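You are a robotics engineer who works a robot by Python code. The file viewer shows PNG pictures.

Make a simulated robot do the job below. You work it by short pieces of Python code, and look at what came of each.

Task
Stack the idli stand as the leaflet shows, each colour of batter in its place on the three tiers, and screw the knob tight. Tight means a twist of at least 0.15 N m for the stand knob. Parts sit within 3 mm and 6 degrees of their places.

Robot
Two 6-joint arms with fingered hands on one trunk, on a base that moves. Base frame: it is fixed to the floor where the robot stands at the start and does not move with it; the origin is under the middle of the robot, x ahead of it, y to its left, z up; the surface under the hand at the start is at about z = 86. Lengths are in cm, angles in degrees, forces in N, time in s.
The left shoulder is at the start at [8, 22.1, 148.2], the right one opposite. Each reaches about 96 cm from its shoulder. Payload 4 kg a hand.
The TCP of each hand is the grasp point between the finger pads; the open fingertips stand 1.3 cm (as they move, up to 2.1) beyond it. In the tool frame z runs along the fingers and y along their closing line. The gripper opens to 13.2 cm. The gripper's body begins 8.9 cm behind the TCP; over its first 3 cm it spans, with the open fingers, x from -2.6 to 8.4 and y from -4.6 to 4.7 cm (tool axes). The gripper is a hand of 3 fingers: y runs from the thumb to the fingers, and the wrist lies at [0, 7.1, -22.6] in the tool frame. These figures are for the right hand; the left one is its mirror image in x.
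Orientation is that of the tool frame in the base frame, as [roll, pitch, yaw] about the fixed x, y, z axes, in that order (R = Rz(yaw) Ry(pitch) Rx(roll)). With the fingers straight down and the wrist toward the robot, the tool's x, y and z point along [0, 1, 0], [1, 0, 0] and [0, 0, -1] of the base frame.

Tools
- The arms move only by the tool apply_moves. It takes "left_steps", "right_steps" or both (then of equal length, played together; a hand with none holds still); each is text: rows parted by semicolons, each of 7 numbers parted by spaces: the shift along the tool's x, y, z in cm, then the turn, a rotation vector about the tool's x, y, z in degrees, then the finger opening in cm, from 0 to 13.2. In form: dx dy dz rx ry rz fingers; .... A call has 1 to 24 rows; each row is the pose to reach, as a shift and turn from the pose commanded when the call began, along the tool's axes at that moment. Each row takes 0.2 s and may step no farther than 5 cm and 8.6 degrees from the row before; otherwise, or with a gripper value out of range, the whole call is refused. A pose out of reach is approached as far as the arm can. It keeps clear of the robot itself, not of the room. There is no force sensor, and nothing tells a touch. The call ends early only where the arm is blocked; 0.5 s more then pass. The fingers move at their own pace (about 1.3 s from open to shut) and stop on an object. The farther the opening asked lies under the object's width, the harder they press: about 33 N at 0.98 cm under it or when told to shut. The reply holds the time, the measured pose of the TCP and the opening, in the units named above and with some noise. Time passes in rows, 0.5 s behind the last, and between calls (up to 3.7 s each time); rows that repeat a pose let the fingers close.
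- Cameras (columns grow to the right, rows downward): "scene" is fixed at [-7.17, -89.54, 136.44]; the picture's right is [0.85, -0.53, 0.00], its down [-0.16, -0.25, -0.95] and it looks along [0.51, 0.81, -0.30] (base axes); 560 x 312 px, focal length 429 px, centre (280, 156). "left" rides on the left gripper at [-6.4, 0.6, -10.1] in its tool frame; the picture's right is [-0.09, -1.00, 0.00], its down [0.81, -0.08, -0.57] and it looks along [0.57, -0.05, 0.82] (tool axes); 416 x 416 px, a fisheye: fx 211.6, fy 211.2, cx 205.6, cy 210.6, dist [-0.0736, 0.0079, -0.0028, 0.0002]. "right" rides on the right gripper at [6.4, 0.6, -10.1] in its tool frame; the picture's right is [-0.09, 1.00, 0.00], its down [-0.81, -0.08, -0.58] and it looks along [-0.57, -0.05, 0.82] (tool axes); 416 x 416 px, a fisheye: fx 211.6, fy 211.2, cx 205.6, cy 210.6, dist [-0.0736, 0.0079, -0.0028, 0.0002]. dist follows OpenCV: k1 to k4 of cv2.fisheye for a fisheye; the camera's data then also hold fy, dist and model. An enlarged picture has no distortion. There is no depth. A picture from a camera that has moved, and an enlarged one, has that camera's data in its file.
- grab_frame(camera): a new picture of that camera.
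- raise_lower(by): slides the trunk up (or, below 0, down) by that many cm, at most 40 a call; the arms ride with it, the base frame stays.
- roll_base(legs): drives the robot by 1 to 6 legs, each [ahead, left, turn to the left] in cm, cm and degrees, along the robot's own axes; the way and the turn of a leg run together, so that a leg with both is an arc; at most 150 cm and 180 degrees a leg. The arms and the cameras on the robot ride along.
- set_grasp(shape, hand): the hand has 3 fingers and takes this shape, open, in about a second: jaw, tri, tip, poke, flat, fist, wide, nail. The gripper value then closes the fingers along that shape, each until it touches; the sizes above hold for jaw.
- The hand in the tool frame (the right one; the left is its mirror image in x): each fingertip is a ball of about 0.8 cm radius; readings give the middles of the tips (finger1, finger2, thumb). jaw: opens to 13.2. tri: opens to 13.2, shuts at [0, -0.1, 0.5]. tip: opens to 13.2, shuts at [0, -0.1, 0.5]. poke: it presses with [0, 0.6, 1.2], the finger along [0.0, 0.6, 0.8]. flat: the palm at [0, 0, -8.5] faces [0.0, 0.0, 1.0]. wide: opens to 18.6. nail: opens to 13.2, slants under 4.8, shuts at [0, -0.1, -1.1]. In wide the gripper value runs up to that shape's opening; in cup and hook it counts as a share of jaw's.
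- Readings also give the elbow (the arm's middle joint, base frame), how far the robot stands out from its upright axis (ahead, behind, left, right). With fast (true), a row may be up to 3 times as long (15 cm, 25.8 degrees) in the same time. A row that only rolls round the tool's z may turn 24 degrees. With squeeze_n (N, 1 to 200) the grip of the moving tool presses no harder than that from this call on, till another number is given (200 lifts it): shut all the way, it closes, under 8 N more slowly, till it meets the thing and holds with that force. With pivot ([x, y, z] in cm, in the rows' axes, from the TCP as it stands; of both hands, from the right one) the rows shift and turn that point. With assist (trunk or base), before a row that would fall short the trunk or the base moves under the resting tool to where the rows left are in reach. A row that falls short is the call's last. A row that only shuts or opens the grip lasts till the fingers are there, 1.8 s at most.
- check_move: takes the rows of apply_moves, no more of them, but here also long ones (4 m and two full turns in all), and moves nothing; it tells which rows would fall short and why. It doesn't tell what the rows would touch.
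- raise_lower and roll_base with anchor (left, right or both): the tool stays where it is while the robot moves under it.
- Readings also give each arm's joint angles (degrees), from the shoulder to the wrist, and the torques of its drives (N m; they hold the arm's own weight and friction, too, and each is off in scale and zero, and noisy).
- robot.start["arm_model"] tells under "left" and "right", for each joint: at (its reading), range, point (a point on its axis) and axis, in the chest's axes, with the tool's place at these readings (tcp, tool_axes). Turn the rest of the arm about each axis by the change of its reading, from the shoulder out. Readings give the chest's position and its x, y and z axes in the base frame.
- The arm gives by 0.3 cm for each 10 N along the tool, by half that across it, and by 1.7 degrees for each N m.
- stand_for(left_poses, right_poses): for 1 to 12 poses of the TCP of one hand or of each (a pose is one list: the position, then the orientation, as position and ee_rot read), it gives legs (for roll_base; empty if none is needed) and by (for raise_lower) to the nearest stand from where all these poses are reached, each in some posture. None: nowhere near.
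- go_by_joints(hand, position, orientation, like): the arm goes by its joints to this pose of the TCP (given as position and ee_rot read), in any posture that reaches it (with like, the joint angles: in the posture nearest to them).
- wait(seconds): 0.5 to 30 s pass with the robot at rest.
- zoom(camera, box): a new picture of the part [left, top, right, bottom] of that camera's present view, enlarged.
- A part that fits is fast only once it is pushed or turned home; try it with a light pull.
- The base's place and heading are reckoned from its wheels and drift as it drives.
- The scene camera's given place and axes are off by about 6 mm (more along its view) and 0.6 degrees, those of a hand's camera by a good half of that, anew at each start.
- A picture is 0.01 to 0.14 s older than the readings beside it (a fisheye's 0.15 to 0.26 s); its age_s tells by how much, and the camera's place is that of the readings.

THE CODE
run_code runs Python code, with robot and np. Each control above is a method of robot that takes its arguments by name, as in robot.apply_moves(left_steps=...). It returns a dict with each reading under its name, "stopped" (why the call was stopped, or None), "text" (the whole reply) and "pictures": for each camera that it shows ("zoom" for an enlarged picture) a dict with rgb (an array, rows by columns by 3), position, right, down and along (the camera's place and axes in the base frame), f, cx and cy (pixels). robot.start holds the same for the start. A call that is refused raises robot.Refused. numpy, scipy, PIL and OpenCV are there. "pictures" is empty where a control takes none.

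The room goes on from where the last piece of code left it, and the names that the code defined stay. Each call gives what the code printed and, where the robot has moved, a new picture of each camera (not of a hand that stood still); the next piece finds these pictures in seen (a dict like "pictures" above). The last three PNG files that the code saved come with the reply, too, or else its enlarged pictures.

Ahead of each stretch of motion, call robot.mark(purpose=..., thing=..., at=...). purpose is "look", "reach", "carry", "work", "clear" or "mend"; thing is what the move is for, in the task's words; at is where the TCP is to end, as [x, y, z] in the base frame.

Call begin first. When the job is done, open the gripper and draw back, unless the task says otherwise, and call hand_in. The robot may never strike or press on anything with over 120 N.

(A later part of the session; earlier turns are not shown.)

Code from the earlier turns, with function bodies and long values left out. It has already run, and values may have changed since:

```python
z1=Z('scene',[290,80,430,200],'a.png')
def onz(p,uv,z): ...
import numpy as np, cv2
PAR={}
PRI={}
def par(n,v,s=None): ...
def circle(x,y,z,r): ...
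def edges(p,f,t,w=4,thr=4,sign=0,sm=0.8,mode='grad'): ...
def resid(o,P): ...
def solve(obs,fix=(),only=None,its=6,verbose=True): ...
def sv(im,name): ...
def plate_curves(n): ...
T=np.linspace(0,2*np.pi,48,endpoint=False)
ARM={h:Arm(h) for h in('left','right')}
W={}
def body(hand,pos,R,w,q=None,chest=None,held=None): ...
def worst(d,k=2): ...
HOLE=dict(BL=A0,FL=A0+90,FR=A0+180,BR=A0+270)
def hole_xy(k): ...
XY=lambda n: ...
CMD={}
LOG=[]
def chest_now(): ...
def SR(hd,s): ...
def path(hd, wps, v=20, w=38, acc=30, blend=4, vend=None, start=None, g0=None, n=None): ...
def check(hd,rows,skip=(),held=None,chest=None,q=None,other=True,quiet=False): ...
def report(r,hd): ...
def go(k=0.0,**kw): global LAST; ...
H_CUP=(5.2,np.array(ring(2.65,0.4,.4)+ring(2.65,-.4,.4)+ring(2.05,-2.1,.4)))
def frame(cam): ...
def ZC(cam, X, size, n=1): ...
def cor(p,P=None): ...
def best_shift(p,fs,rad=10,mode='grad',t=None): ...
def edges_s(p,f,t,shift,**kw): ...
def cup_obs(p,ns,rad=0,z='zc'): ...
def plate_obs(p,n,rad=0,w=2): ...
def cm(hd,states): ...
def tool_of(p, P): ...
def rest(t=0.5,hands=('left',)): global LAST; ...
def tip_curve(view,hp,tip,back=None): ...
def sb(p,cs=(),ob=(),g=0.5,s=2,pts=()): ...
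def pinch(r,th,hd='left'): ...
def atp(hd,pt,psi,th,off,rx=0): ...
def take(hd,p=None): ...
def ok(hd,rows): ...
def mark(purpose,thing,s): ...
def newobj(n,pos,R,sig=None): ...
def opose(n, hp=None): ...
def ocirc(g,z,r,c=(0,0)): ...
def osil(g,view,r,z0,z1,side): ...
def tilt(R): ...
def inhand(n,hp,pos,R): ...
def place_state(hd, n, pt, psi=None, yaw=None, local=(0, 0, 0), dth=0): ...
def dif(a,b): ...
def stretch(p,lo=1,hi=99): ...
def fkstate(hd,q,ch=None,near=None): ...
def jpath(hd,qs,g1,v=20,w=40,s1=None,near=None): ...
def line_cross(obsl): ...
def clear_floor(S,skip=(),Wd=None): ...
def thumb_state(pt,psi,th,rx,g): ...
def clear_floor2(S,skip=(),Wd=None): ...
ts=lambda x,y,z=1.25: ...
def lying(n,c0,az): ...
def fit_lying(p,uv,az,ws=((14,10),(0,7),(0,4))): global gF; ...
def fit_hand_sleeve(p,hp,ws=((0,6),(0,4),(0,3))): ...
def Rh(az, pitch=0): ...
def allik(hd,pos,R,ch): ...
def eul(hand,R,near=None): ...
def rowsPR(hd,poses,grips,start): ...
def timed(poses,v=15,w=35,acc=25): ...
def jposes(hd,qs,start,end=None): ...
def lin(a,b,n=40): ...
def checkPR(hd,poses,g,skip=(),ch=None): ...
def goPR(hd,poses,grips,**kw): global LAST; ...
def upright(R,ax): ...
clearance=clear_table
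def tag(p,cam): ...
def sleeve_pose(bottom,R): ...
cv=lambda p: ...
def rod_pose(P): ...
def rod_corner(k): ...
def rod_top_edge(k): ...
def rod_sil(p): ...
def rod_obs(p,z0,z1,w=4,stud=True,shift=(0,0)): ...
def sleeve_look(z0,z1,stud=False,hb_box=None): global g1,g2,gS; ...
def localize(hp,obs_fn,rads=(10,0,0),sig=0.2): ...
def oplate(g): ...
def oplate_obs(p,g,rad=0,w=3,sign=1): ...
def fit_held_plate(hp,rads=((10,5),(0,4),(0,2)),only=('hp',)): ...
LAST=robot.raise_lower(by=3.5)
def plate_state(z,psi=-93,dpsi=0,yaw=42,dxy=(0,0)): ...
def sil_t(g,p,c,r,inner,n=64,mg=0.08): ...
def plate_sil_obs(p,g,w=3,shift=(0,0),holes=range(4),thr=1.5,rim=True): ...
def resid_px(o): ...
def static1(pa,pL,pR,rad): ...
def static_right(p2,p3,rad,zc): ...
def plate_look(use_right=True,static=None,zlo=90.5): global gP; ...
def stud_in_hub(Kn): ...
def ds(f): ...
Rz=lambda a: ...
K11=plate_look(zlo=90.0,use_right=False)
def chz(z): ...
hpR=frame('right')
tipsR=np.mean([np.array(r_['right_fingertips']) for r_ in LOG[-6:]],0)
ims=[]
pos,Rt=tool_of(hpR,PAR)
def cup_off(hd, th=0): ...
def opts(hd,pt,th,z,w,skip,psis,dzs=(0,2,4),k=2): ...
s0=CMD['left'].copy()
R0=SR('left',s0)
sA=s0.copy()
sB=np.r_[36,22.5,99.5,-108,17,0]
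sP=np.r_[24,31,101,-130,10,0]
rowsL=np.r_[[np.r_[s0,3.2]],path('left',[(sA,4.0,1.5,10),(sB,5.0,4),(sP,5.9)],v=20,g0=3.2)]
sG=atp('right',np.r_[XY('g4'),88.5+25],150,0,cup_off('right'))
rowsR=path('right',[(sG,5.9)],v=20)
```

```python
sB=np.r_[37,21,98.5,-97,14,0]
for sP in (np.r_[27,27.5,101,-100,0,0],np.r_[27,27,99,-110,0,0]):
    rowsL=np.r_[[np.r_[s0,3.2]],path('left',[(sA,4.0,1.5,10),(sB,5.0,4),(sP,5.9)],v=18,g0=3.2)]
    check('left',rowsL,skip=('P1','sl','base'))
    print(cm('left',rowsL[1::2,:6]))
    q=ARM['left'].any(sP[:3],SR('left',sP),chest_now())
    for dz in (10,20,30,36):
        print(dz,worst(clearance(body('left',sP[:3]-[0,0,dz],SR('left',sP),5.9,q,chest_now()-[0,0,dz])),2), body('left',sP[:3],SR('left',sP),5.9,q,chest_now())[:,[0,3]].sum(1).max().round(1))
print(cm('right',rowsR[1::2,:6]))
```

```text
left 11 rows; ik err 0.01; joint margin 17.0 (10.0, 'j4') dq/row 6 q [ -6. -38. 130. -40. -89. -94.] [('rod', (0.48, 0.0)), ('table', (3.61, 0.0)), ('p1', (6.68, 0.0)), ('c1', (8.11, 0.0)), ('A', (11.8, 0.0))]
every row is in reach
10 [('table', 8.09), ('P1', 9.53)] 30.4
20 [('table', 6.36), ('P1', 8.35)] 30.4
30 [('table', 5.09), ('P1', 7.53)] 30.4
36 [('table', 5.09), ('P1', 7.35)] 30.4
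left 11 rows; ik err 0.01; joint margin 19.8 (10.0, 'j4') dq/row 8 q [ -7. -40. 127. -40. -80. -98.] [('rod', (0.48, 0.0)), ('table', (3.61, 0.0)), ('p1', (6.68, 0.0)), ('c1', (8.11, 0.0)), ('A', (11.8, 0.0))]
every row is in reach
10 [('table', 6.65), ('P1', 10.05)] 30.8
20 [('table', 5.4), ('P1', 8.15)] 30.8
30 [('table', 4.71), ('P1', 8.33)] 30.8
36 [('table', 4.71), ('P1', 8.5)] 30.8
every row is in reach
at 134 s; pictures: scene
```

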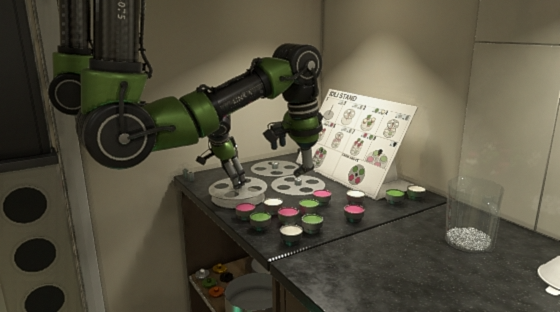

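```python
mark('clear','first plate',sP)
r=go(left=rowsL)
ps=ZC('scene',np.r_[XY('R'),90],60)
sv(sb(ps,g=0.7,s=2),'a.png')
print(ds(plate_obs)); print(ds(plate_curves)); print(ds(cup_obs)); print(ds(solve)); print(ds(par)); print(ds(tag))
```

```text
t 137.9 left at [  27.25   26.83   98.86 -110.2     0.1     0.4 ] off [ 0.25 -0.17 -0.14 -0.2   0.1   0.4 ] grip 5.81 tips [[-1.22, 3.78, 0.51], [1.15, 3.53, 0.5], [0.1, -3.83, 0.37]] q [-7.6, -40.4, 0.0, 126.4, -40.2, -79.0, -96.6] tq [0.03, -2.94, 0.49, 7.72, -0.43, 0.03, 0.04] chest [4.16, -0.09, 158.39] stopped None
plate_curves + NULL n () =cs, rad best_shift + NULL p, cs rad () (0, 0) =sh edges_s + NULL p, cs 0 T sh, w -1 ('w', 'sign') () cs 1 None c =c edges_s + NULL p, c T None None 2 sh, w 1 ('w', 'sign') () =c + =c
circle + NULL n 'x' + n 'y' + 'zp' 'Rp' () =cs range + NULL 4 () =k cs append + NULL|self circle + NULL k n <code object <lambda> at 0x7fcd78d9bcb0, file "code9", line 139> k n <code object <lambda> at 0x7fcd781ac5b0, file "code9", line 139> 'zp' 'rh' () () cs
=out ns =n circle + NULL n 'x' + n 'y' + z 'rcm' () =f, rad best_shift + NULL p, f rad 'ridge' () (0, 0) =sh out append + NULL|self edges_s + NULL p, f T sh 2 'ridge' 1.5 0.7 ('w', 'mode', 'thr', 'sm') () () out
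obs o =o, o o =obs =o =deps obs =o Spy + NULL PAR () =s resid + NULL o, s () deps append + NULL|self s used () sorted + NULL set + NULL () union deps () () =names names n =n any + NULL n <code object <genexpr> at 0x7fcd78133550, file "<string>", line 83> fix () () only any + NULL n <code object <genexpr> at 0x7fcd78133770, file "<string>", line 83> only () () n =names =n enumerate + NULL names () i n =i, n n, i =ix =i =n range + NULL its () =it np zeros len + NULL names () 2 * () =A np zeros len + NULL names () () =b =allr zip + NULL obs, deps () =o =dp resid + NULL o PAR () =r dp n =n, n ix n =ns =n allr append + NULL|self r o 'sig' * () ns np zeros len + NULL r () len + NULL ns () () =J enumerate + NULL ns () =j =n PAR n =v v 0.0001 + PAR n resid + NULL o PAR () r - 0.0001 / J None None j v PAR n max + NULL 1.0 1.5 np median np abs r () () * () =sc 1 1 r sc / 1.5 / 2 ** + / min + NULL 1 12 len + NULL r () / () * =w ns n =n, ix n =I =n A np ix_ I I () J T J w None None None * @ += b I J T r w * @ -= ix items + NULL|self () =n =i n PRI PRI n =m =s, A i, i 1 s 2 ** / += b, i m PAR n - s 2 ** / += A, i i 0.001 += np linalg solve + NULL|self A, b () =dx ix items + NULL|self () =n =i PAR n dx i += np abs dx () max + NULL|self () 0.001 bool(<) np sqrt np diag np linalg inv + NULL|self A () () () =sd verbose print + NULL 'median |res| px' round + NULL float + NULL np median np abs np concatenate allr () () () () 2 () 'n' sum + NULL map + NULL len allr () () () ix items + NULL|self () n i =n, i n sd i =i =n =o =n =n =i =n =n =i =n
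float + NULL v () PAR n s float + NULL v () s PRI n n PRI PRI n
len + NULL SH () =n0 _tag + NULL p, cam () =p len + NULL SH () n0 bool(>) range + NULL 3 () =i (0, 0.08) PRI p 'shot' '_p' i (0, 0.08) PRI p 'shot' '_r' i CURFR 0 CURFR 0 FR p 'shot' p
at 138 s; pictures: scene, left, a.png
```

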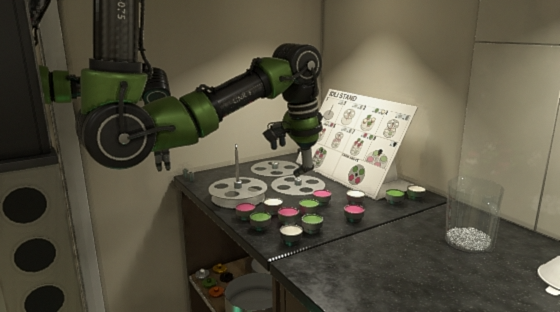

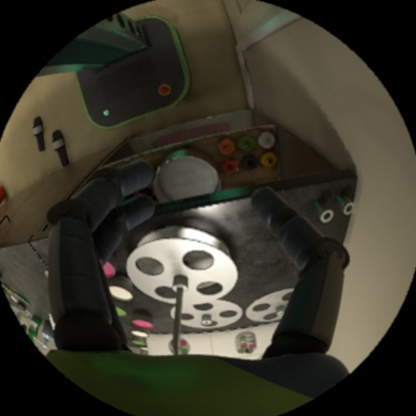

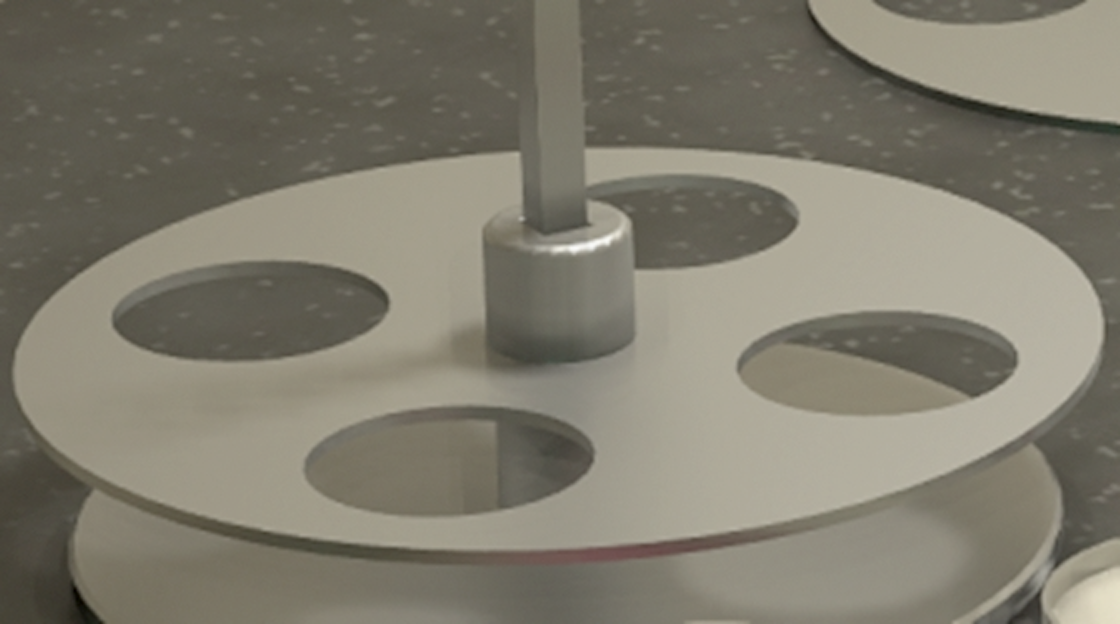

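```python
print(ds(plate_sil_obs)); print(ds(oplate)); print(ds(newobj)); print(ds(tilt)); print(ds(oplate_obs))
rest(0.5) if False else None
def fit_plate(n,views,rads=((8,4),(0,3),(0,2)),shots=(),show=True):
    g=opose(n)
    for rad,w in rads:
        obs=[]
        for p in views:
            sh=best_shift(p,oplate(g),rad) if rad else (0,0)
            obs+=plate_sil_obs(p,g,w=w,shift=sh)
        obs=[o for o in obs if o is not None]
        solve(obs,only=(n,)+tuple(s+'_' for s in shots),verbose=False)
    o,R=g(PAR)
    r_=np.concatenate([resid(x,PAR)*x['sig'] for x in obs])
    print(n,'px %.2f n %d'%(np.median(abs(r_)),len(r_)),'pos',o.round(3),'- rod',(o[:2]-XY('R')).round(3),'tilt',np.degrees(R[:2,2]).round(2),'yaw %.2f'%(np.degrees(np.arctan2(R[1,0],R[0,0]))))
    return obs
newobj('q1',np.r_[XY('R'),89.48],Rz(42))
pR=ZC('right',np.r_[XY('R'),90],52); pL=ZC('left',np.r_[XY('R'),89.5],75)
obs=fit_plate('q1',[ps,pR,pL])
sv(sb(ps,oplate(opose('q1')),obs,g=0.7,s=2),'a.png');sv(np.hstack([sb(p,oplate(opose('q1')),obs,g=0.7,s=2) for p in (pR,pL)]),'b.png')
```

```text
oplate + NULL g () =cs =o rim o append + NULL|self edges_s + NULL p, cs 0 sil_t + NULL g, p (0, 0) 8.7 False 96 () shift, w thr ('w', 'thr') () () holes =k sil_t + NULL g, p 5.3 np cos + NULL|self k np pi * 2 / () * 5.3 np sin + NULL|self k np pi * 2 / () * 2.2 True () =t len + NULL t () 3 bool(>) o append + NULL|self edges_s + NULL p, cs 1 k + t, shift w, thr ('w', 'thr') () () o
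ocirc + NULL g 0 'Rp' () range + NULL 4 () k =k ocirc + NULL g 0 'rh' k <code object <lambda> at 0x7fcd777d65b0, file "code80", line 7> () =k + =k
np array + NULL|self R () OBJ0 n zip + NULL 'xyz' pos () =k, v par + NULL n, k + v () 'uvw' =k par + NULL n, k + 0 k 'w' bool(!=) None 30 ()
np degrees + NULL|self np arcsin + NULL|self R None 2 2 () ()
oplate + NULL g () =cs, rad best_shift + NULL p, cs rad () (0, 0) =sh edges_s + NULL p, cs 0 np linspace + NULL|self 0 2 np pi * 72 False ('endpoint',) () sh, w sign ('w', 'sign') () cs 1 None c =c edges_s + NULL p, c T sh, w sign ('w', 'sign') () =c + =c
q1 px 0.58 n 261 pos [45.79 18.59 89.47] - rod [-0.12  0.03] tilt [0.04 0.21] yaw 43.30
at 138 s; pictures: a.png, b.png
```

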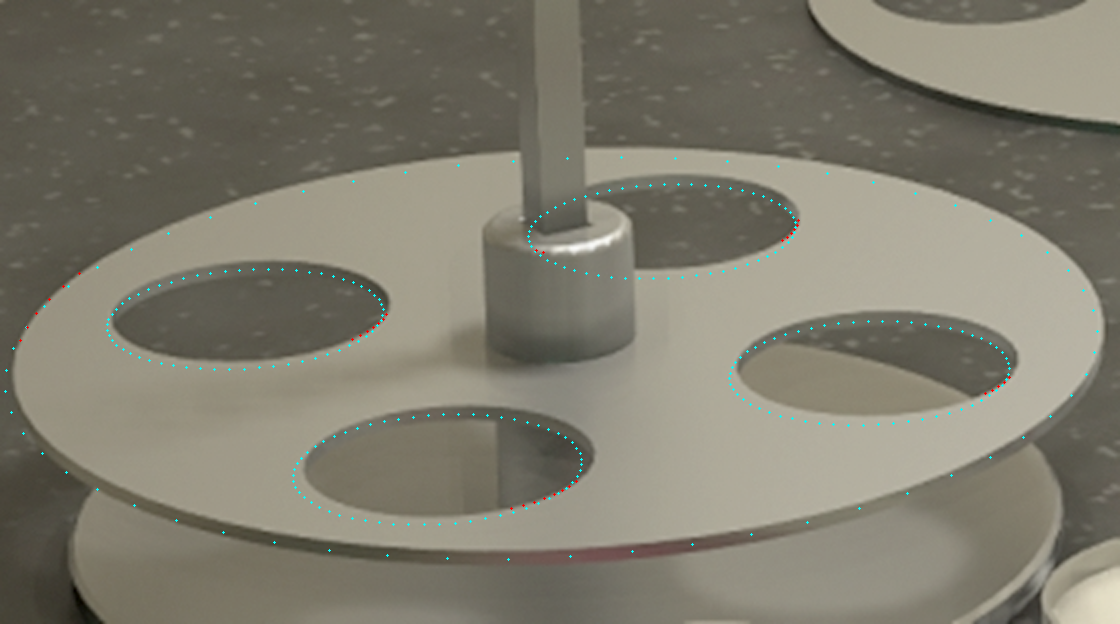

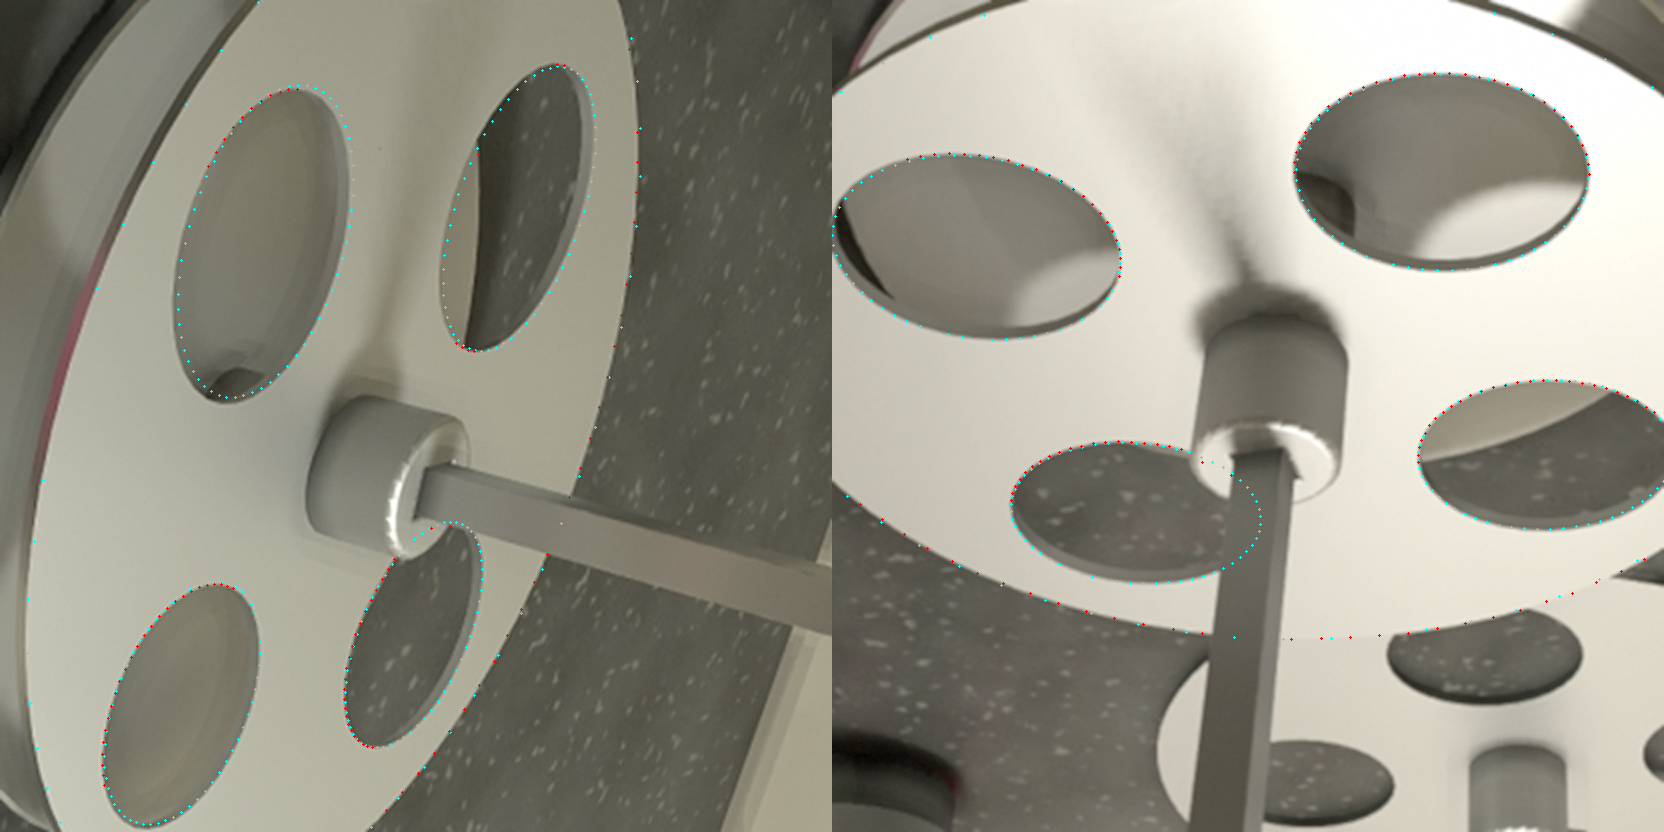

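```python
def loosen(p,sp=0.2,sr=0.1):
    s=p['shot']
    for i in range(3):
        PRI[s+'_p%d'%i]=(0,sp); PRI[s+'_r%d'%i]=(0,sr)
    return s
print(pR.get('shot'),pL.get('shot'),ps.get('shot'))
newobj('q1',np.r_[XY('R'),89.55],Rz(42))
sh_=[loosen(pR),loosen(pL)]
obs=fit_plate('q1',[ps,pR,pL],rads=((10,4),(6,3),(0,3),(0,2)),shots=sh_)
for s in sh_: print([round(PAR[s+'_'+k+str(i)],2) for k in 'pr' for i in range(3)])
sv(sb(ps,oplate(opose('q1')),obs,g=0.7,s=2),'a.png');sv(np.hstack([sb(p,oplate(opose('q1')),obs,g=0.7,s=2) for p in (pR,pL)]),'b.png')
```

```text
s49 s50 None
q1 px 0.14 n 462 pos [45.94 18.63 89.57] - rod [0.03 0.07] tilt [-0.   -0.01] yaw 43.88
[np.float64(0.04), np.float64(0.04), np.float64(0.09), np.float64(-0.05), np.float64(0.08), np.float64(0.16)]
[np.float64(-0.0), np.float64(0.17), np.float64(0.1), np.float64(-0.04), np.float64(0.02), np.float64(-0.34)]
at 138 s; pictures: a.png, b.png
```

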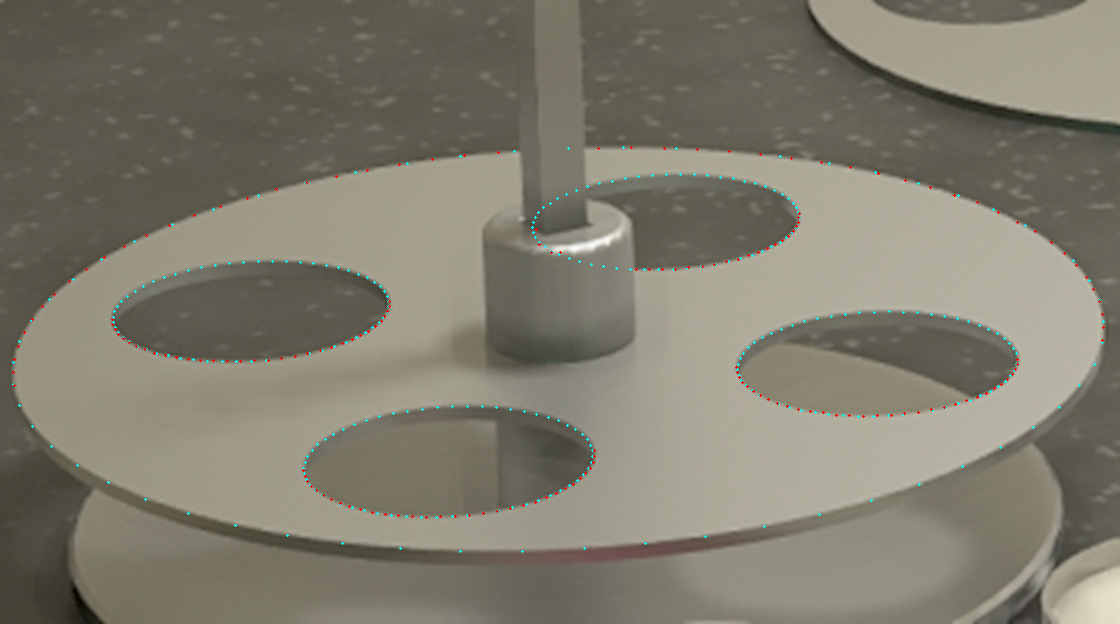

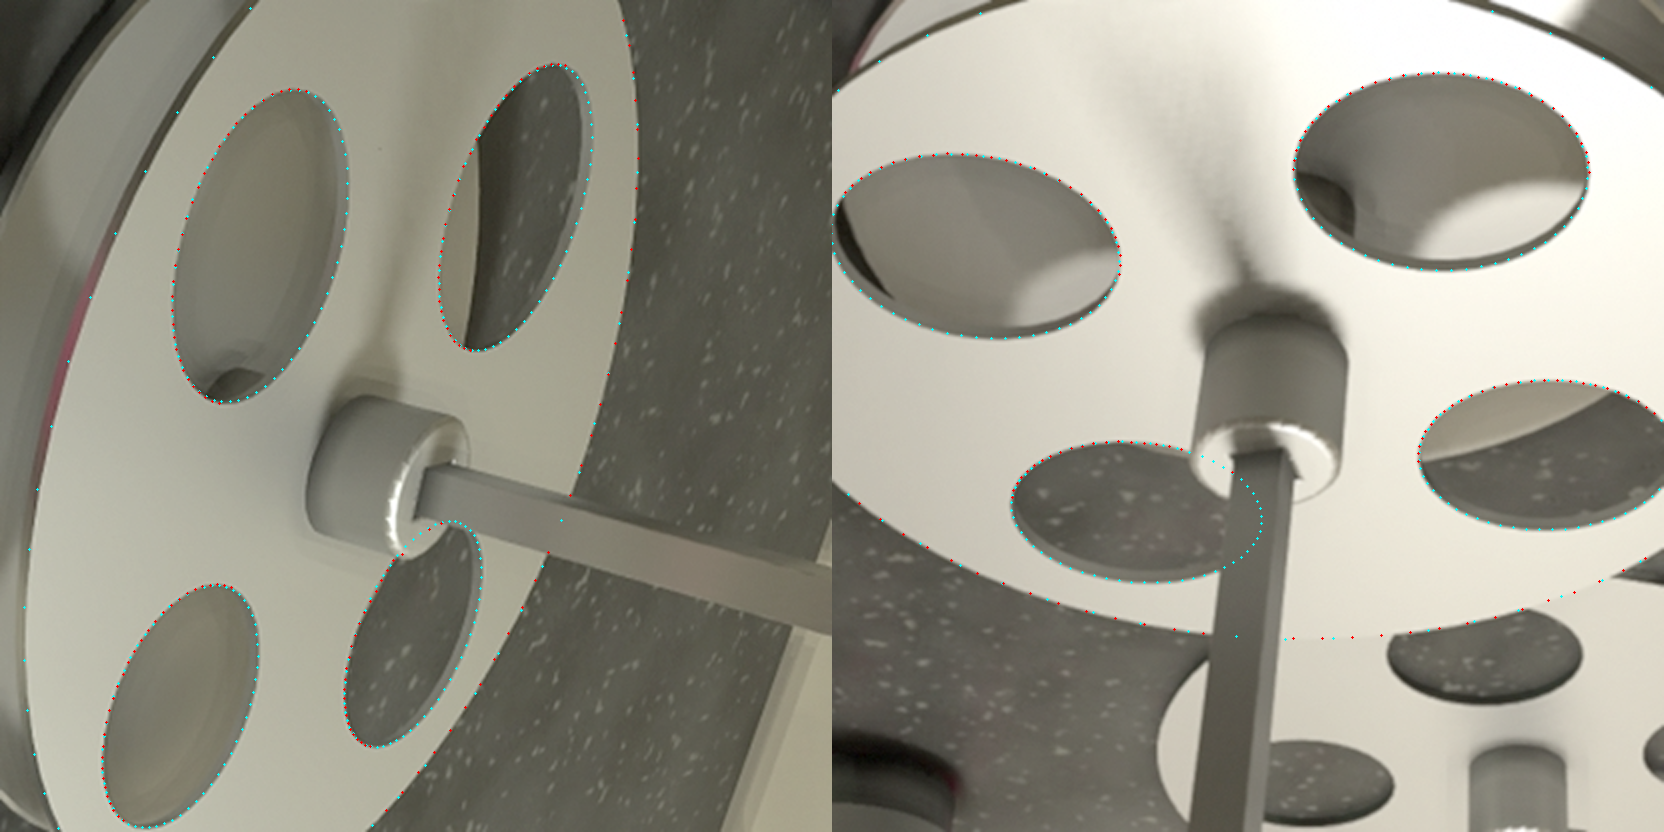

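```python
PAR['Rx'],PAR['Ry']=45.91,18.61
W['P1']=[(45.94,18.63,8.72,89.3,89.57),(45.94,18.63,1.2,89.3,91.55)]
sG=atp('right',np.r_[XY('g4'),88.5+25.5],150,0,cup_off('right'))
rowsR=path('right',[(sG,5.9)],v=20)
ok('right',rowsR)
mark('reach','green cup',sG-np.r_[0,0,20,0,0,0])
r=go(right=rowsR)
def trunk(by,**kw):
    global LAST
    c0=np.array(LAST['chest position'])
    r=robot.raise_lower(by=by,**kw); LAST=r; LOG.append(r)
    d=r['chest position'][2]-c0[2]
    for hd in ('left','right'):
        if kw.get('anchor') not in (hd,'both'): CMD[hd][2]+=d
        report(r,hd)
    if r['stopped']: print(r['text']); raise RuntimeError('stopped')
    return r
r=trunk(-20)
rest(hands=('right',))
hp=frame('right')
z1=ZC('right',np.r_[XY('g4')*0.7+XY('c4')*0.3,89.3],230)
sv(sb(z1,[circle(n+'x',n+'y','zc','rcm') for n in ('g4','c4','c3')],g=0.7,s=2),'a.png')
```

```text
t 141.9 right at [ 82.73 -10.24 114.49 149.7   -0.    -0.3 ] off [ 0.29 -0.67  0.   -0.3  -0.   -0.3 ] grip 5.99 tips [[1.3, 3.8, 0.56], [-1.22, 3.78, 0.52], [0.03, -3.89, 0.41]] q [-14.1, 52.3, 0.0, 41.9, -29.0, -66.1, -130.8] tq [1.72, 29.17, -0.23, 10.65, -0.47, 0.21, -0.08] chest [4.39, -0.15, 158.46] stopped None
t 145.0 left at [  27.35   26.84   78.8  -110.      0.2     0.3 ] off [ 0.35 -0.16 -0.31  0.    0.2   0.3 ] grip 5.81 tips [[-1.22, 3.78, 0.51], [1.15, 3.53, 0.5], [0.1, -3.83, 0.37]] q [-7.5, -40.5, 0.0, 126.5, -40.1, -78.9, -96.4] tq [0.1, -3.07, 0.61, 7.86, -0.42, 0.11, 0.04] chest [4.36, -0.25, 138.57] stopped None
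t 145.0 right at [ 82.59 -10.22  94.41 149.7   -0.    -0.3 ] off [ 0.15 -0.65 -0.19 -0.3  -0.   -0.3 ] grip 5.99 tips [[1.3, 3.8, 0.56], [-1.22, 3.78, 0.52], [0.03, -3.89, 0.41]] q [-14.1, 52.2, 0.0, 42.0, -29.0, -66.1, -130.8] tq [0.85, 29.18, -0.94, 9.34, -0.56, 0.41, -0.02] chest [4.36, -0.25, 138.57] stopped None
t 145.5 right at [ 82.66 -10.18  94.5  149.7   -0.    -0.3 ] off [ 0.22 -0.61 -0.1  -0.3  -0.   -0.3 ] grip 5.99 tips [[1.3, 3.8, 0.56], [-1.22, 3.78, 0.52], [0.03, -3.89, 0.41]] q [-14.2, 52.3, 0.0, 41.8, -29.0, -66.0, -130.7] tq [1.29, 30.4, 0.3, 10.55, -0.34, 0.25, 0.0] chest [4.37, -0.25, 138.56] stopped None
Traceback (most recent call last):
  File "code108", line 21, in <module>
    z1=ZC('right',np.r_[XY('g4')*0.7+XY('c4')*0.3,89.3],230)
                        ~~~~~~~~^~~~
TypeError: can't multiply sequence by non-int of type 'float'
at 145 s; pictures: scene, right, left
```

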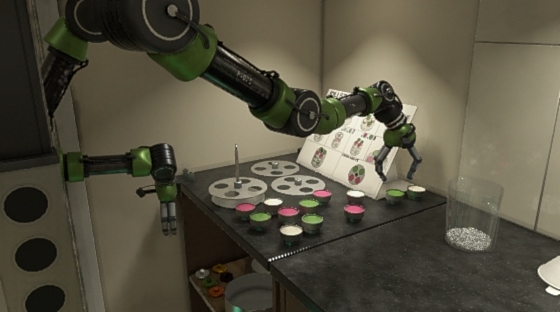

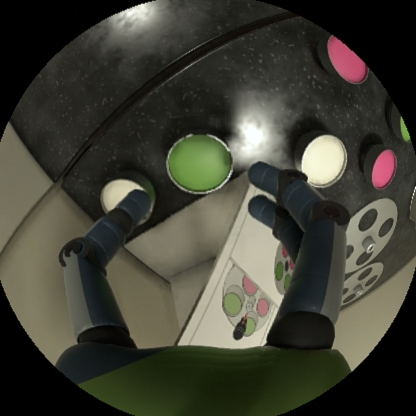

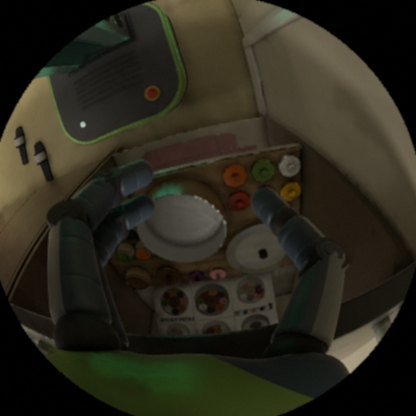

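```python
A_=np.array
def rimc(n): return circle(n+'x',n+'y','zc','rcm')
def cup_look(hd,n,others=(),size=120,free=()):
    hp=frame(hd); s=loosen(hp,0.3,0.15)
    z=ZC(hd,np.r_[XY(n),89.3],size)
    for rad in (14,0,0):
        o=cup_obs(z,[n],rad)
        o=[x for x in o if x is not None]
        solve(o,only=(s+'_p',),verbose=False)
    o2=[]
    if others:
        for it in range(2):
            o2=[x for x in cup_obs(hp,list(others),3 if it==0 else 0) if x is not None]
            solve(o+o2,only=(s+'_',)+tuple(free),verbose=False)
    r_=np.concatenate([resid(x,PAR)*x['sig'] for x in o])
    print(n,'px %.2f n %d'%(np.median(abs(r_)),len(r_)),'others',[(round(float(np.median(abs(resid(x,PAR)*x['sig']))),2),len(x['t'])) for x in o2],'shot',np.round([PAR[s+'_'+k+str(i)] for k in 'pr' for i in range(3)],2))
    take(hd,hp)
    sv(np.hstack([sb(z,[rimc(n)],o,g=0.7,s=2),sb(hp,[rimc(m) for m in (n,)+tuple(others)],o2,g=0.7,s=2)]),'a.png')
    return hp
hp=cup_look('right','g4',('c3','c4','p4','p3'))
print(XY('g4'),XY('c4'),PAR['zc'],PAR['rcm'])
```

```text
g4 px 0.34 n 47 others [(0.28, 44), (0.59, 39), (0.15, 30), (0.31, 46)] shot [ 0.08  0.07  0.   -0.06  0.09  0.24]
right true [ 82.32  -9.43  94.55 149.93   0.13  -0.38] true-cmd [-0.12  0.14 -0.05 -0.07  0.13 -0.38]
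[np.float64(82.3369767773061), np.float64(-9.537724443835366)] [np.float64(90.12187072698968), np.float64(-10.61088961858438)] 89.33407809736809 2.5756916126818625
at 145 s; pictures: a.png
```

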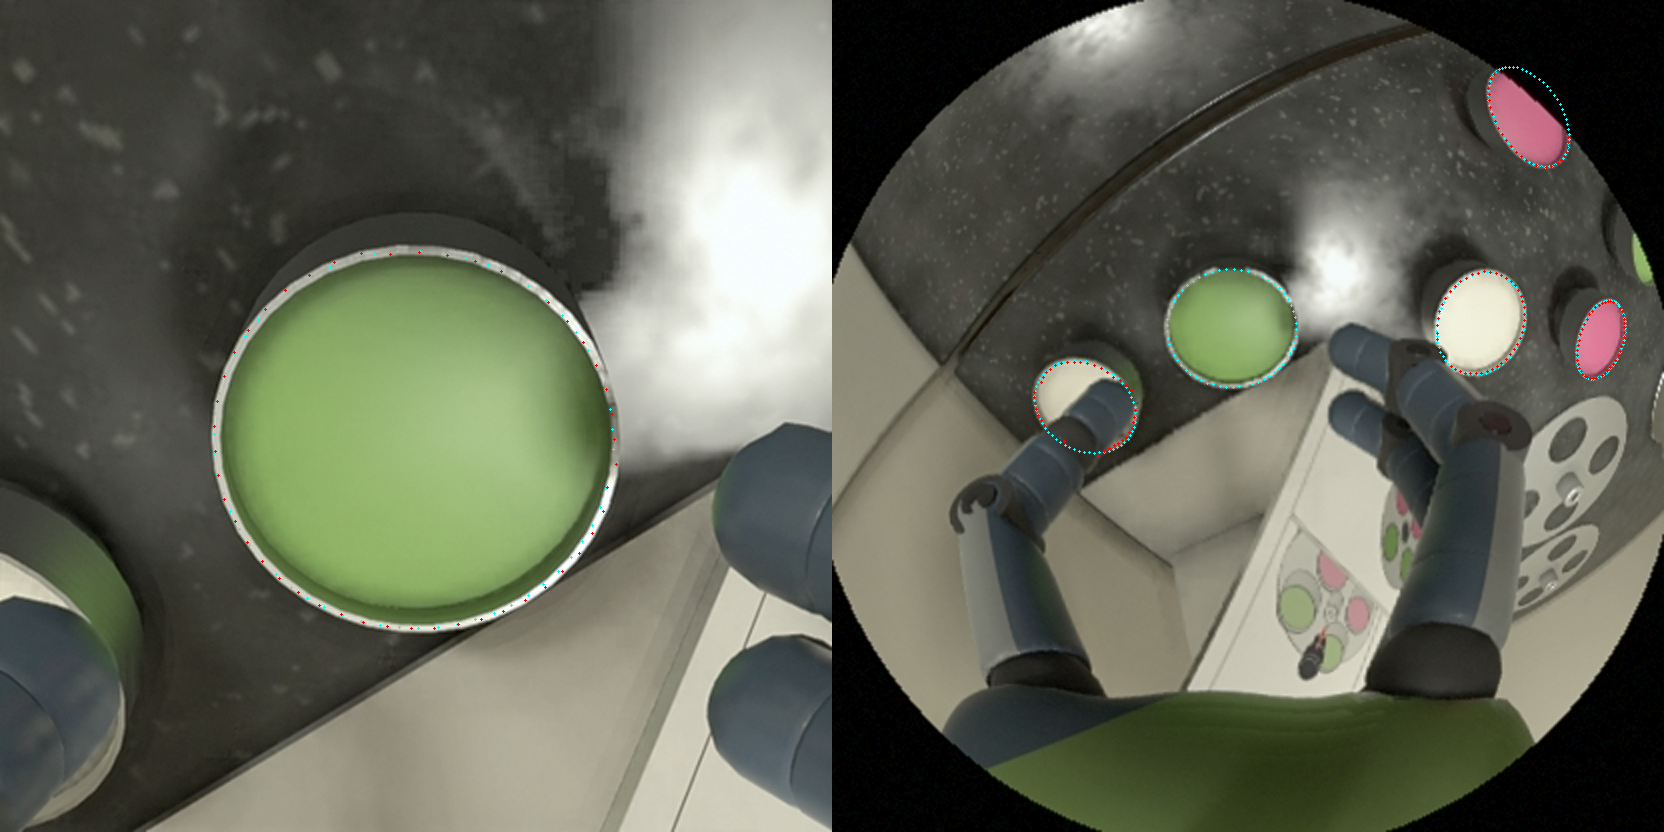

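```python
print('leaflet corner',onz(cor(hp),(246.5,172),86.1))
ZG=88.6
sG=atp('right',np.r_[XY('g4'),ZG],150,0,cup_off('right'))
sH=sG.copy(); sH[2]+=3
rows=path('right',[(sH,5.9,1.5),(sG,5.9,0,6)],v=10,acc=20)
check('right',rows,skip=('table',)); ok('right',rows)
mark('reach','green cup',sG)
r=go(right=np.r_[rows,[np.r_[sG,4.4]]],squeeze_n=8)
rest(hands=('right',))
hp=cup_look('right','g4',('c3','c4'),size=170)
```

```text
leaflet corner [79.81 -5.22 86.1 ]
right 6 rows; ik err 0.01; joint margin 24.3 (5.0, 'j4') dq/row 4 q [ -14.   55.   26.  -33.  -56. -123.] [('g4', (0.37, 4.0)), ('leaflet', (0.63, 5.0)), ('c4', (0.67, 5.0)), ('leafback', (1.71, 5.0)), ('c3', (3.05, 5.0))]
t 148.2 right at [ 82.79 -10.35  89.07 149.8   -0.2    0.2 ] off [ 0.35 -0.78 -0.02 -0.2  -0.2   0.2 ] grip 4.73 tips [[1.26, 3.24, 0.5], [-1.21, 3.21, 0.49], [0.09, -3.12, 0.29]] q [-14.1, 55.5, 0.0, 26.2, -33.1, -55.2, -123.3] tq [1.46, 29.9, -0.2, 10.97, -0.56, 0.29, -0.13] chest [4.39, -0.25, 138.56] stopped None
t 148.7 right at [ 82.79 -10.34  89.07 149.8   -0.2    0.2 ] off [ 0.35 -0.77 -0.02 -0.2  -0.2   0.2 ] grip 4.72 tips [[1.19, 3.11, 0.48], [-1.24, 3.12, 0.51], [0.09, -3.12, 0.29]] q [-14.1, 55.5, 0.0, 26.2, -33.1, -55.2, -123.3] tq [0.98, 30.99, -0.15, 10.1, -0.39, 0.16, -0.09] chest [4.38, -0.25, 138.56] stopped None
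g4 px 0.45 n 46 others [(0.5, 43), (0.59, 33)] shot [ 0.26  0.01 -0.02 -0.15  0.04  0.06]
right true [ 82.38  -9.59  89.22 149.93   0.1    0.17] true-cmd [-0.06 -0.01  0.13 -0.07  0.1   0.17]
at 149 s; pictures: scene, right, a.png
```

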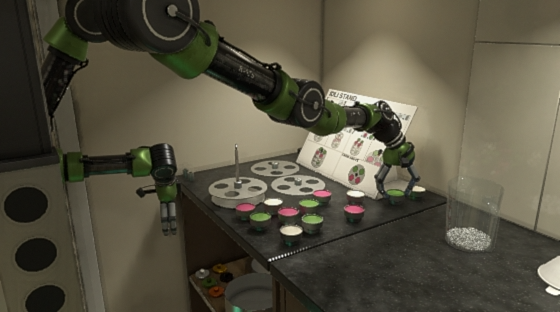

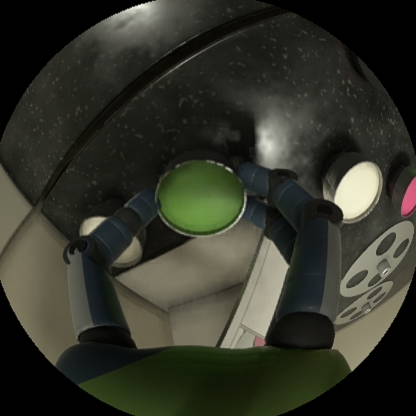

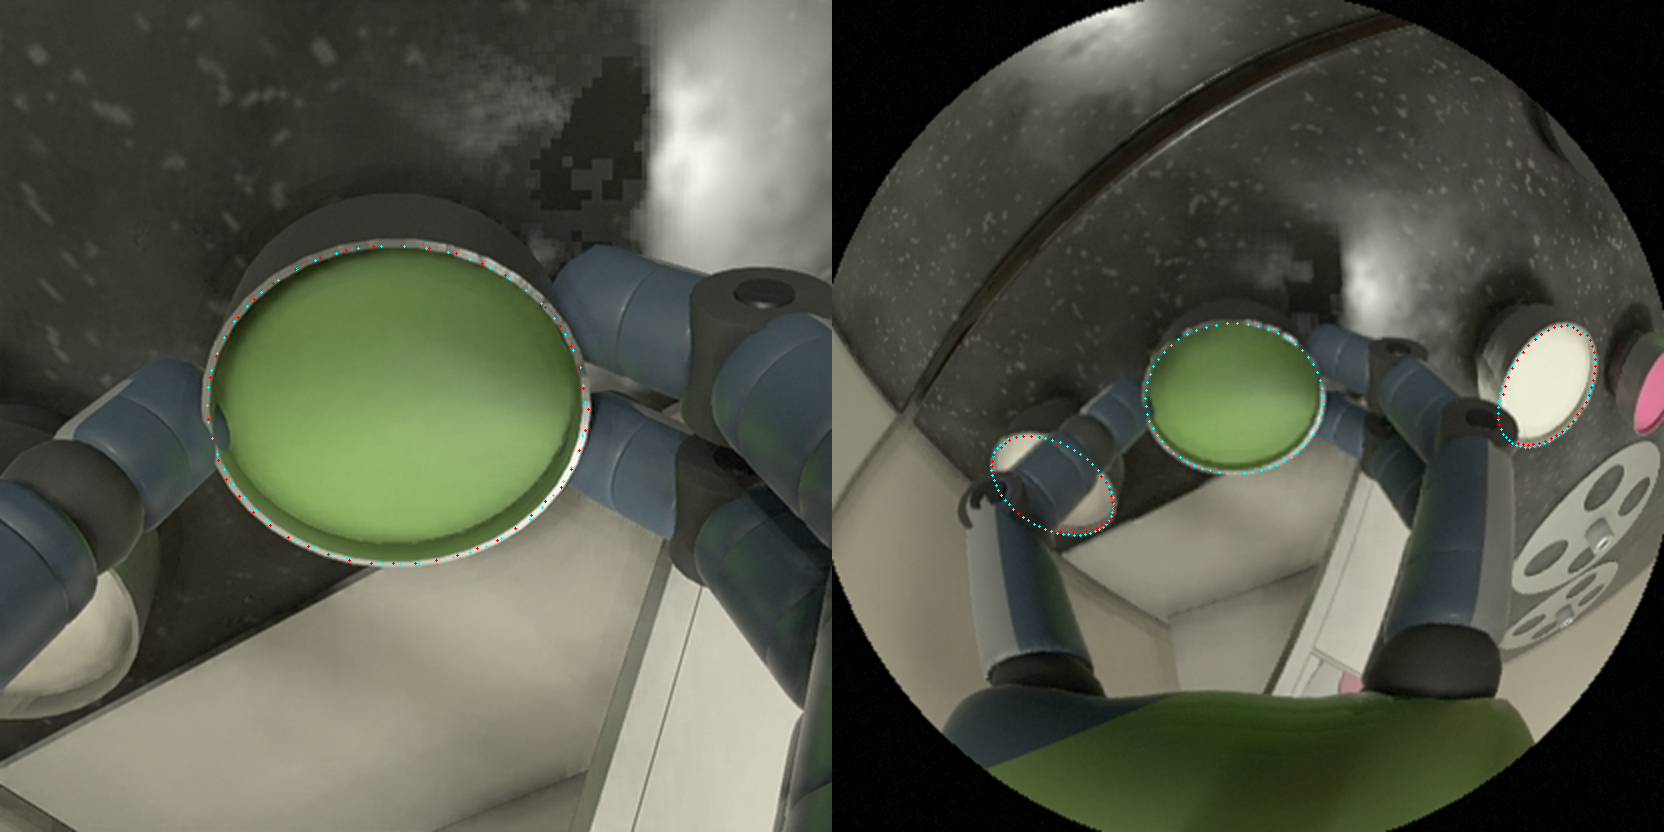

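```python
def hole_w(q,k,nom=0.3):
    o,R=opose(q)(PAR); yaw=np.degrees(np.arctan2(R[1,0],R[0,0]))
    d=(yaw-42+45)%90-45
    a=np.radians(HOLE[k]+d)
    p=o[:2]+5.3*A_([np.cos(a),np.sin(a)])
    pn=A_(XY('R'))+5.3*A_([np.cos(np.radians(HOLE[k])),np.sin(np.radians(HOLE[k]))])
    return np.r_[p,o[2]],pn
def fit_cup(hd,hp,size=170,fixtilt=False):
    g=opose('hc',hp); o_,R_=g(PAR)
    z=ZC(hd,o_,size); 
    z2=dict(z)
    rim=ocirc(g,0,'rcm')
    for rad in (10,0,0):
        sh=best_shift(z,[rim],rad,'ridge') if rad else (0,0)
        o=[edges_s(z,rim,T,sh,w=3,mode='ridge',thr=1.0,sm=1.2)]
        solve(o,only=('hcx','hcy','hcz','hcu','hcv'),verbose=False)
    o_,R_=g(PAR)
    r_=resid(o[0],PAR)*o[0]['sig']
    print('cup px %.2f n %d'%(np.median(abs(r_)),len(r_)),'in tool',np.round([PAR['hcx'],PAR['hcy'],PAR['hcz']],2),'world',o_.round(2),'tilt',tilt(R_).round(1))
    return z,o,[rim,ocirc(g,-1.7,2.62),ocirc(g,-3.25,2.05)]
inhand('hc',hp,np.r_[XY('g4'),PAR['zc']],np.eye(3))
for k in 'uv': PRI['hc'+k]=(0,1.0)
z,o,cs=fit_cup('right',hp)
sv(sb(z,cs,o,g=0.6,s=2),'a.png')
H,Hn=hole_w('q1','BL'); print(H,Hn)
s0=CMD['right'].copy()
sT=place_state('right','hc',H+[0,0,1.7+1.55+0.8],psi=167)
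print(sT)
sA=s0.copy(); sA[2]+=6.0; sA[0]-=0.3
sB=np.r_[68,-3,97.5,155,0,0]
sC=sT+np.r_[5,0.5,2.5,-1,0,0]
rows=path('right',[(sA,4.4,2.0,9),(sB,4.4,10,20),(sC,4.4,4,18),(sT,4.4,0,8)],v=20,acc=20)
print(rows.round(1)); check('right',rows,skip=('g4','table'),held=H_CUP); ok('right',rows)
```

```text
cup px 0.15 n 48 in tool [ 0.03  0.07 -0.17] world [82.3  -9.58 89.38] tilt [-1.   0.4]
[49.76 22.3  89.57] [49.85 22.16]
[ 49.83  22.32  93.45 167.    -0.05  -0.95]
[[ 82.4  -9.6  89.7 149.9   0.1   0.2   4.4]
 [ 82.3  -9.6  91.  149.9   0.1   0.2   4.4]
 [ 82.2  -9.6  92.7 149.9   0.1   0.2   4.4]
 [ 81.8  -9.4  94.6 150.1   0.1   0.2   4.4]
 [ 79.5  -8.4  95.6 150.9   0.1   0.1   4.4]
 [ 76.4  -6.9  96.1 152.    0.1   0.1   4.4]
 [ 72.9  -5.1  96.7 153.3   0.    0.1   4.4]
 [ 69.9  -2.8  97.  154.7   0.   -0.    4.4]
 [ 67.3  -0.1  97.1 156.1   0.   -0.1   4.4]
 [ 65.2   2.9  97.1 157.5  -0.   -0.2   4.4]
 [ 63.4   6.   97.  158.9  -0.   -0.3   4.4]
 [ 61.8   9.2  96.8 160.2  -0.   -0.5   4.4]
 [ 60.2  12.4  96.6 161.5  -0.   -0.6   4.4]
 [ 58.5  15.5  96.4 162.9  -0.   -0.7   4.4]
 [ 56.9  18.7  96.2 164.2  -0.   -0.8   4.4]
 [ 55.1  21.3  95.8 165.5  -0.1  -0.9   4.4]
 [ 53.1  22.4  95.  166.3  -0.1  -0.9   4.4]
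 [ 51.4  22.5  94.2 166.7  -0.1  -1.    4.4]
 [ 50.3  22.4  93.7 166.9  -0.1  -1.    4.4]
 [ 49.8  22.3  93.4 167.   -0.1  -1.    4.4]]
right 20 rows; ik err 0.01; joint margin 21.9 (19.0, 'j6') dq/row 11 q [ -56.   31.   79.  -36.  -93. -119.] [('held-P1', (0.68, 19.0)), ('leaflet', (0.83, 0.0)), ('c4', (1.11, 0.0)), ('rod', (1.49, 19.0)), ('held-leaflet', (1.59, 2.5))]
at 149 s; pictures: scene, a.png
```

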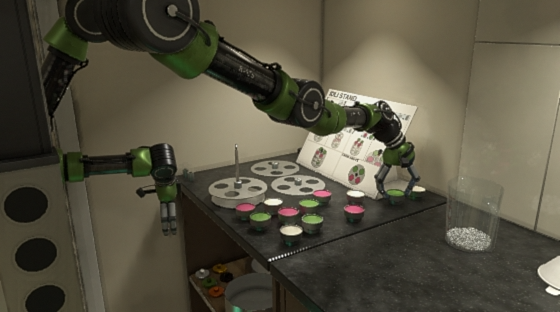

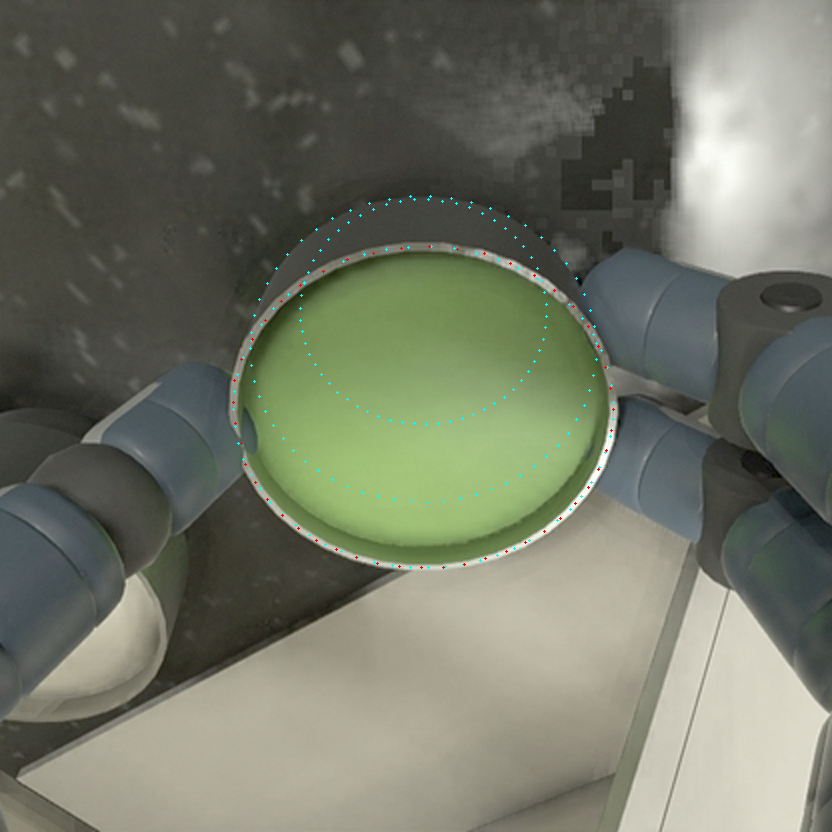

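```python
mark('carry','green cup',sT)
s1=s0.copy(); s1[2]+=1.6
r=go(right=path('right',[(s1,4.4)],v=6,acc=20))
rest(hands=('right',))
hp=frame('right')
z,o,cs=fit_cup('right',hp)
ps=ZC('scene',np.r_[XY('g4'),90],40)
sv(np.hstack([sb(z,cs,o,g=0.6,s=1)[:312],sb(ps,g=0.7,s=1)]),'a.png')
```

```text
t 149.7 right at [ 82.84 -10.31  90.52 149.8   -0.1    0.2 ] off [ 0.46 -0.72 -0.3  -0.13 -0.2   0.03] grip 4.72 tips [[1.19, 3.11, 0.48], [-1.24, 3.12, 0.51], [0.09, -3.12, 0.29]] q [-14.1, 54.2, 0.0, 31.3, -31.8, -58.4, -125.7] tq [0.95, 30.71, 0.17, 10.43, -0.43, 0.12, -0.11] chest [4.38, -0.25, 138.56] stopped None
t 150.2 right at [ 82.85 -10.31  90.55 149.8   -0.2    0.2 ] off [ 0.47 -0.72 -0.27 -0.13 -0.3   0.03] grip 4.72 tips [[1.19, 3.11, 0.48], [-1.24, 3.12, 0.51], [0.09, -3.12, 0.29]] q [-14.1, 54.2, 0.0, 31.4, -31.7, -58.5, -125.7] tq [1.63, 30.53, -1.04, 9.89, -0.56, 0.33, -0.16] chest [4.38, -0.25, 138.56] stopped None
cup px 0.15 n 48 in tool [ 0.03  0.07 -0.16] world [82.57 -9.7  90.91] tilt [-1.1  0.6]
at 150 s; pictures: scene, right, a.png
```

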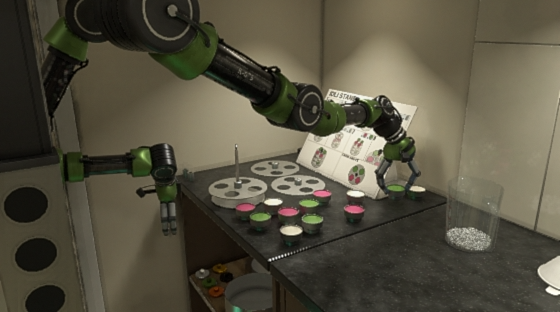

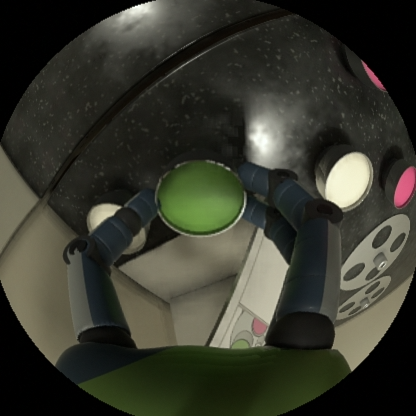

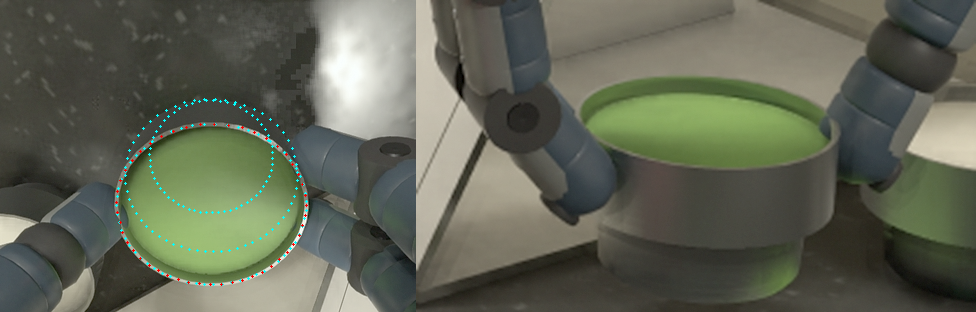

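```python
rows=path('right',[(sA,4.4,2.0,10),(sB,4.4,10,20),(sC,4.4,4,18),(sT,4.4,0,8)],v=20,acc=20)
check('right',rows,skip=('g4','table'),held=H_CUP); ok('right',rows)
r=go(right=rows)
rest(hands=('right',))
del W['g4']
hp=frame('right')
z,o,cs=fit_cup('right',hp)
g1_=opose('q1')
zp=ZC('right',np.r_[48,19,89.57],250)
ps=ZC('scene',np.r_[47,19,91],60)
sv(np.hstack([sb(z,cs,o,g=0.6,s=2),sb(hp,oplate(g1_),g=0.6,s=2)]),'a.png')
sv(sb(ps,oplate(g1_)+cs,g=0.7,s=2),'b.png')
```

```text
right 19 rows; ik err 0.01; joint margin 21.9 (18.0, 'j6') dq/row 12 q [ -56.   31.   79.  -36.  -93. -119.] [('held-P1', (0.68, 18.0)), ('leaflet', (1.3, 0.0)), ('rod', (1.49, 18.0)), ('held-leaflet', (1.59, 0.0)), ('c4', (1.62, 0.0))]
t 154.5 right at [ 50.07  21.66  93.12 166.8   -0.3   -1.  ] off [ 0.24 -0.66 -0.33 -0.2  -0.25 -0.05] grip 4.69 tips [[1.19, 3.11, 0.48], [-1.24, 3.12, 0.51], [0.09, -3.12, 0.29]] q [-55.7, 30.0, 0.0, 79.7, -36.0, -92.5, -118.9] tq [-0.12, 23.01, 0.17, 10.74, -0.67, 0.17, -0.09] chest [4.25, -0.02, 138.65] stopped None
t 155.0 right at [ 50.05  21.66  93.11 166.8   -0.3   -1.  ] off [ 0.22 -0.66 -0.34 -0.2  -0.25 -0.05] grip 4.69 tips [[1.19, 3.11, 0.48], [-1.24, 3.12, 0.51], [0.09, -3.12, 0.29]] q [-55.7, 30.0, 0.0, 79.7, -36.0, -92.5, -118.9] tq [0.92, 23.44, -0.33, 10.67, -0.54, 0.16, -0.03] chest [4.25, -0.02, 138.65] stopped None
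cup px 0.20 n 46 in tool [ 0.01  0.04 -0.13] world [49.73 22.21 93.26] tilt [ 0.5 -0.2]
at 155 s; pictures: scene, right, a.png, b.png
```

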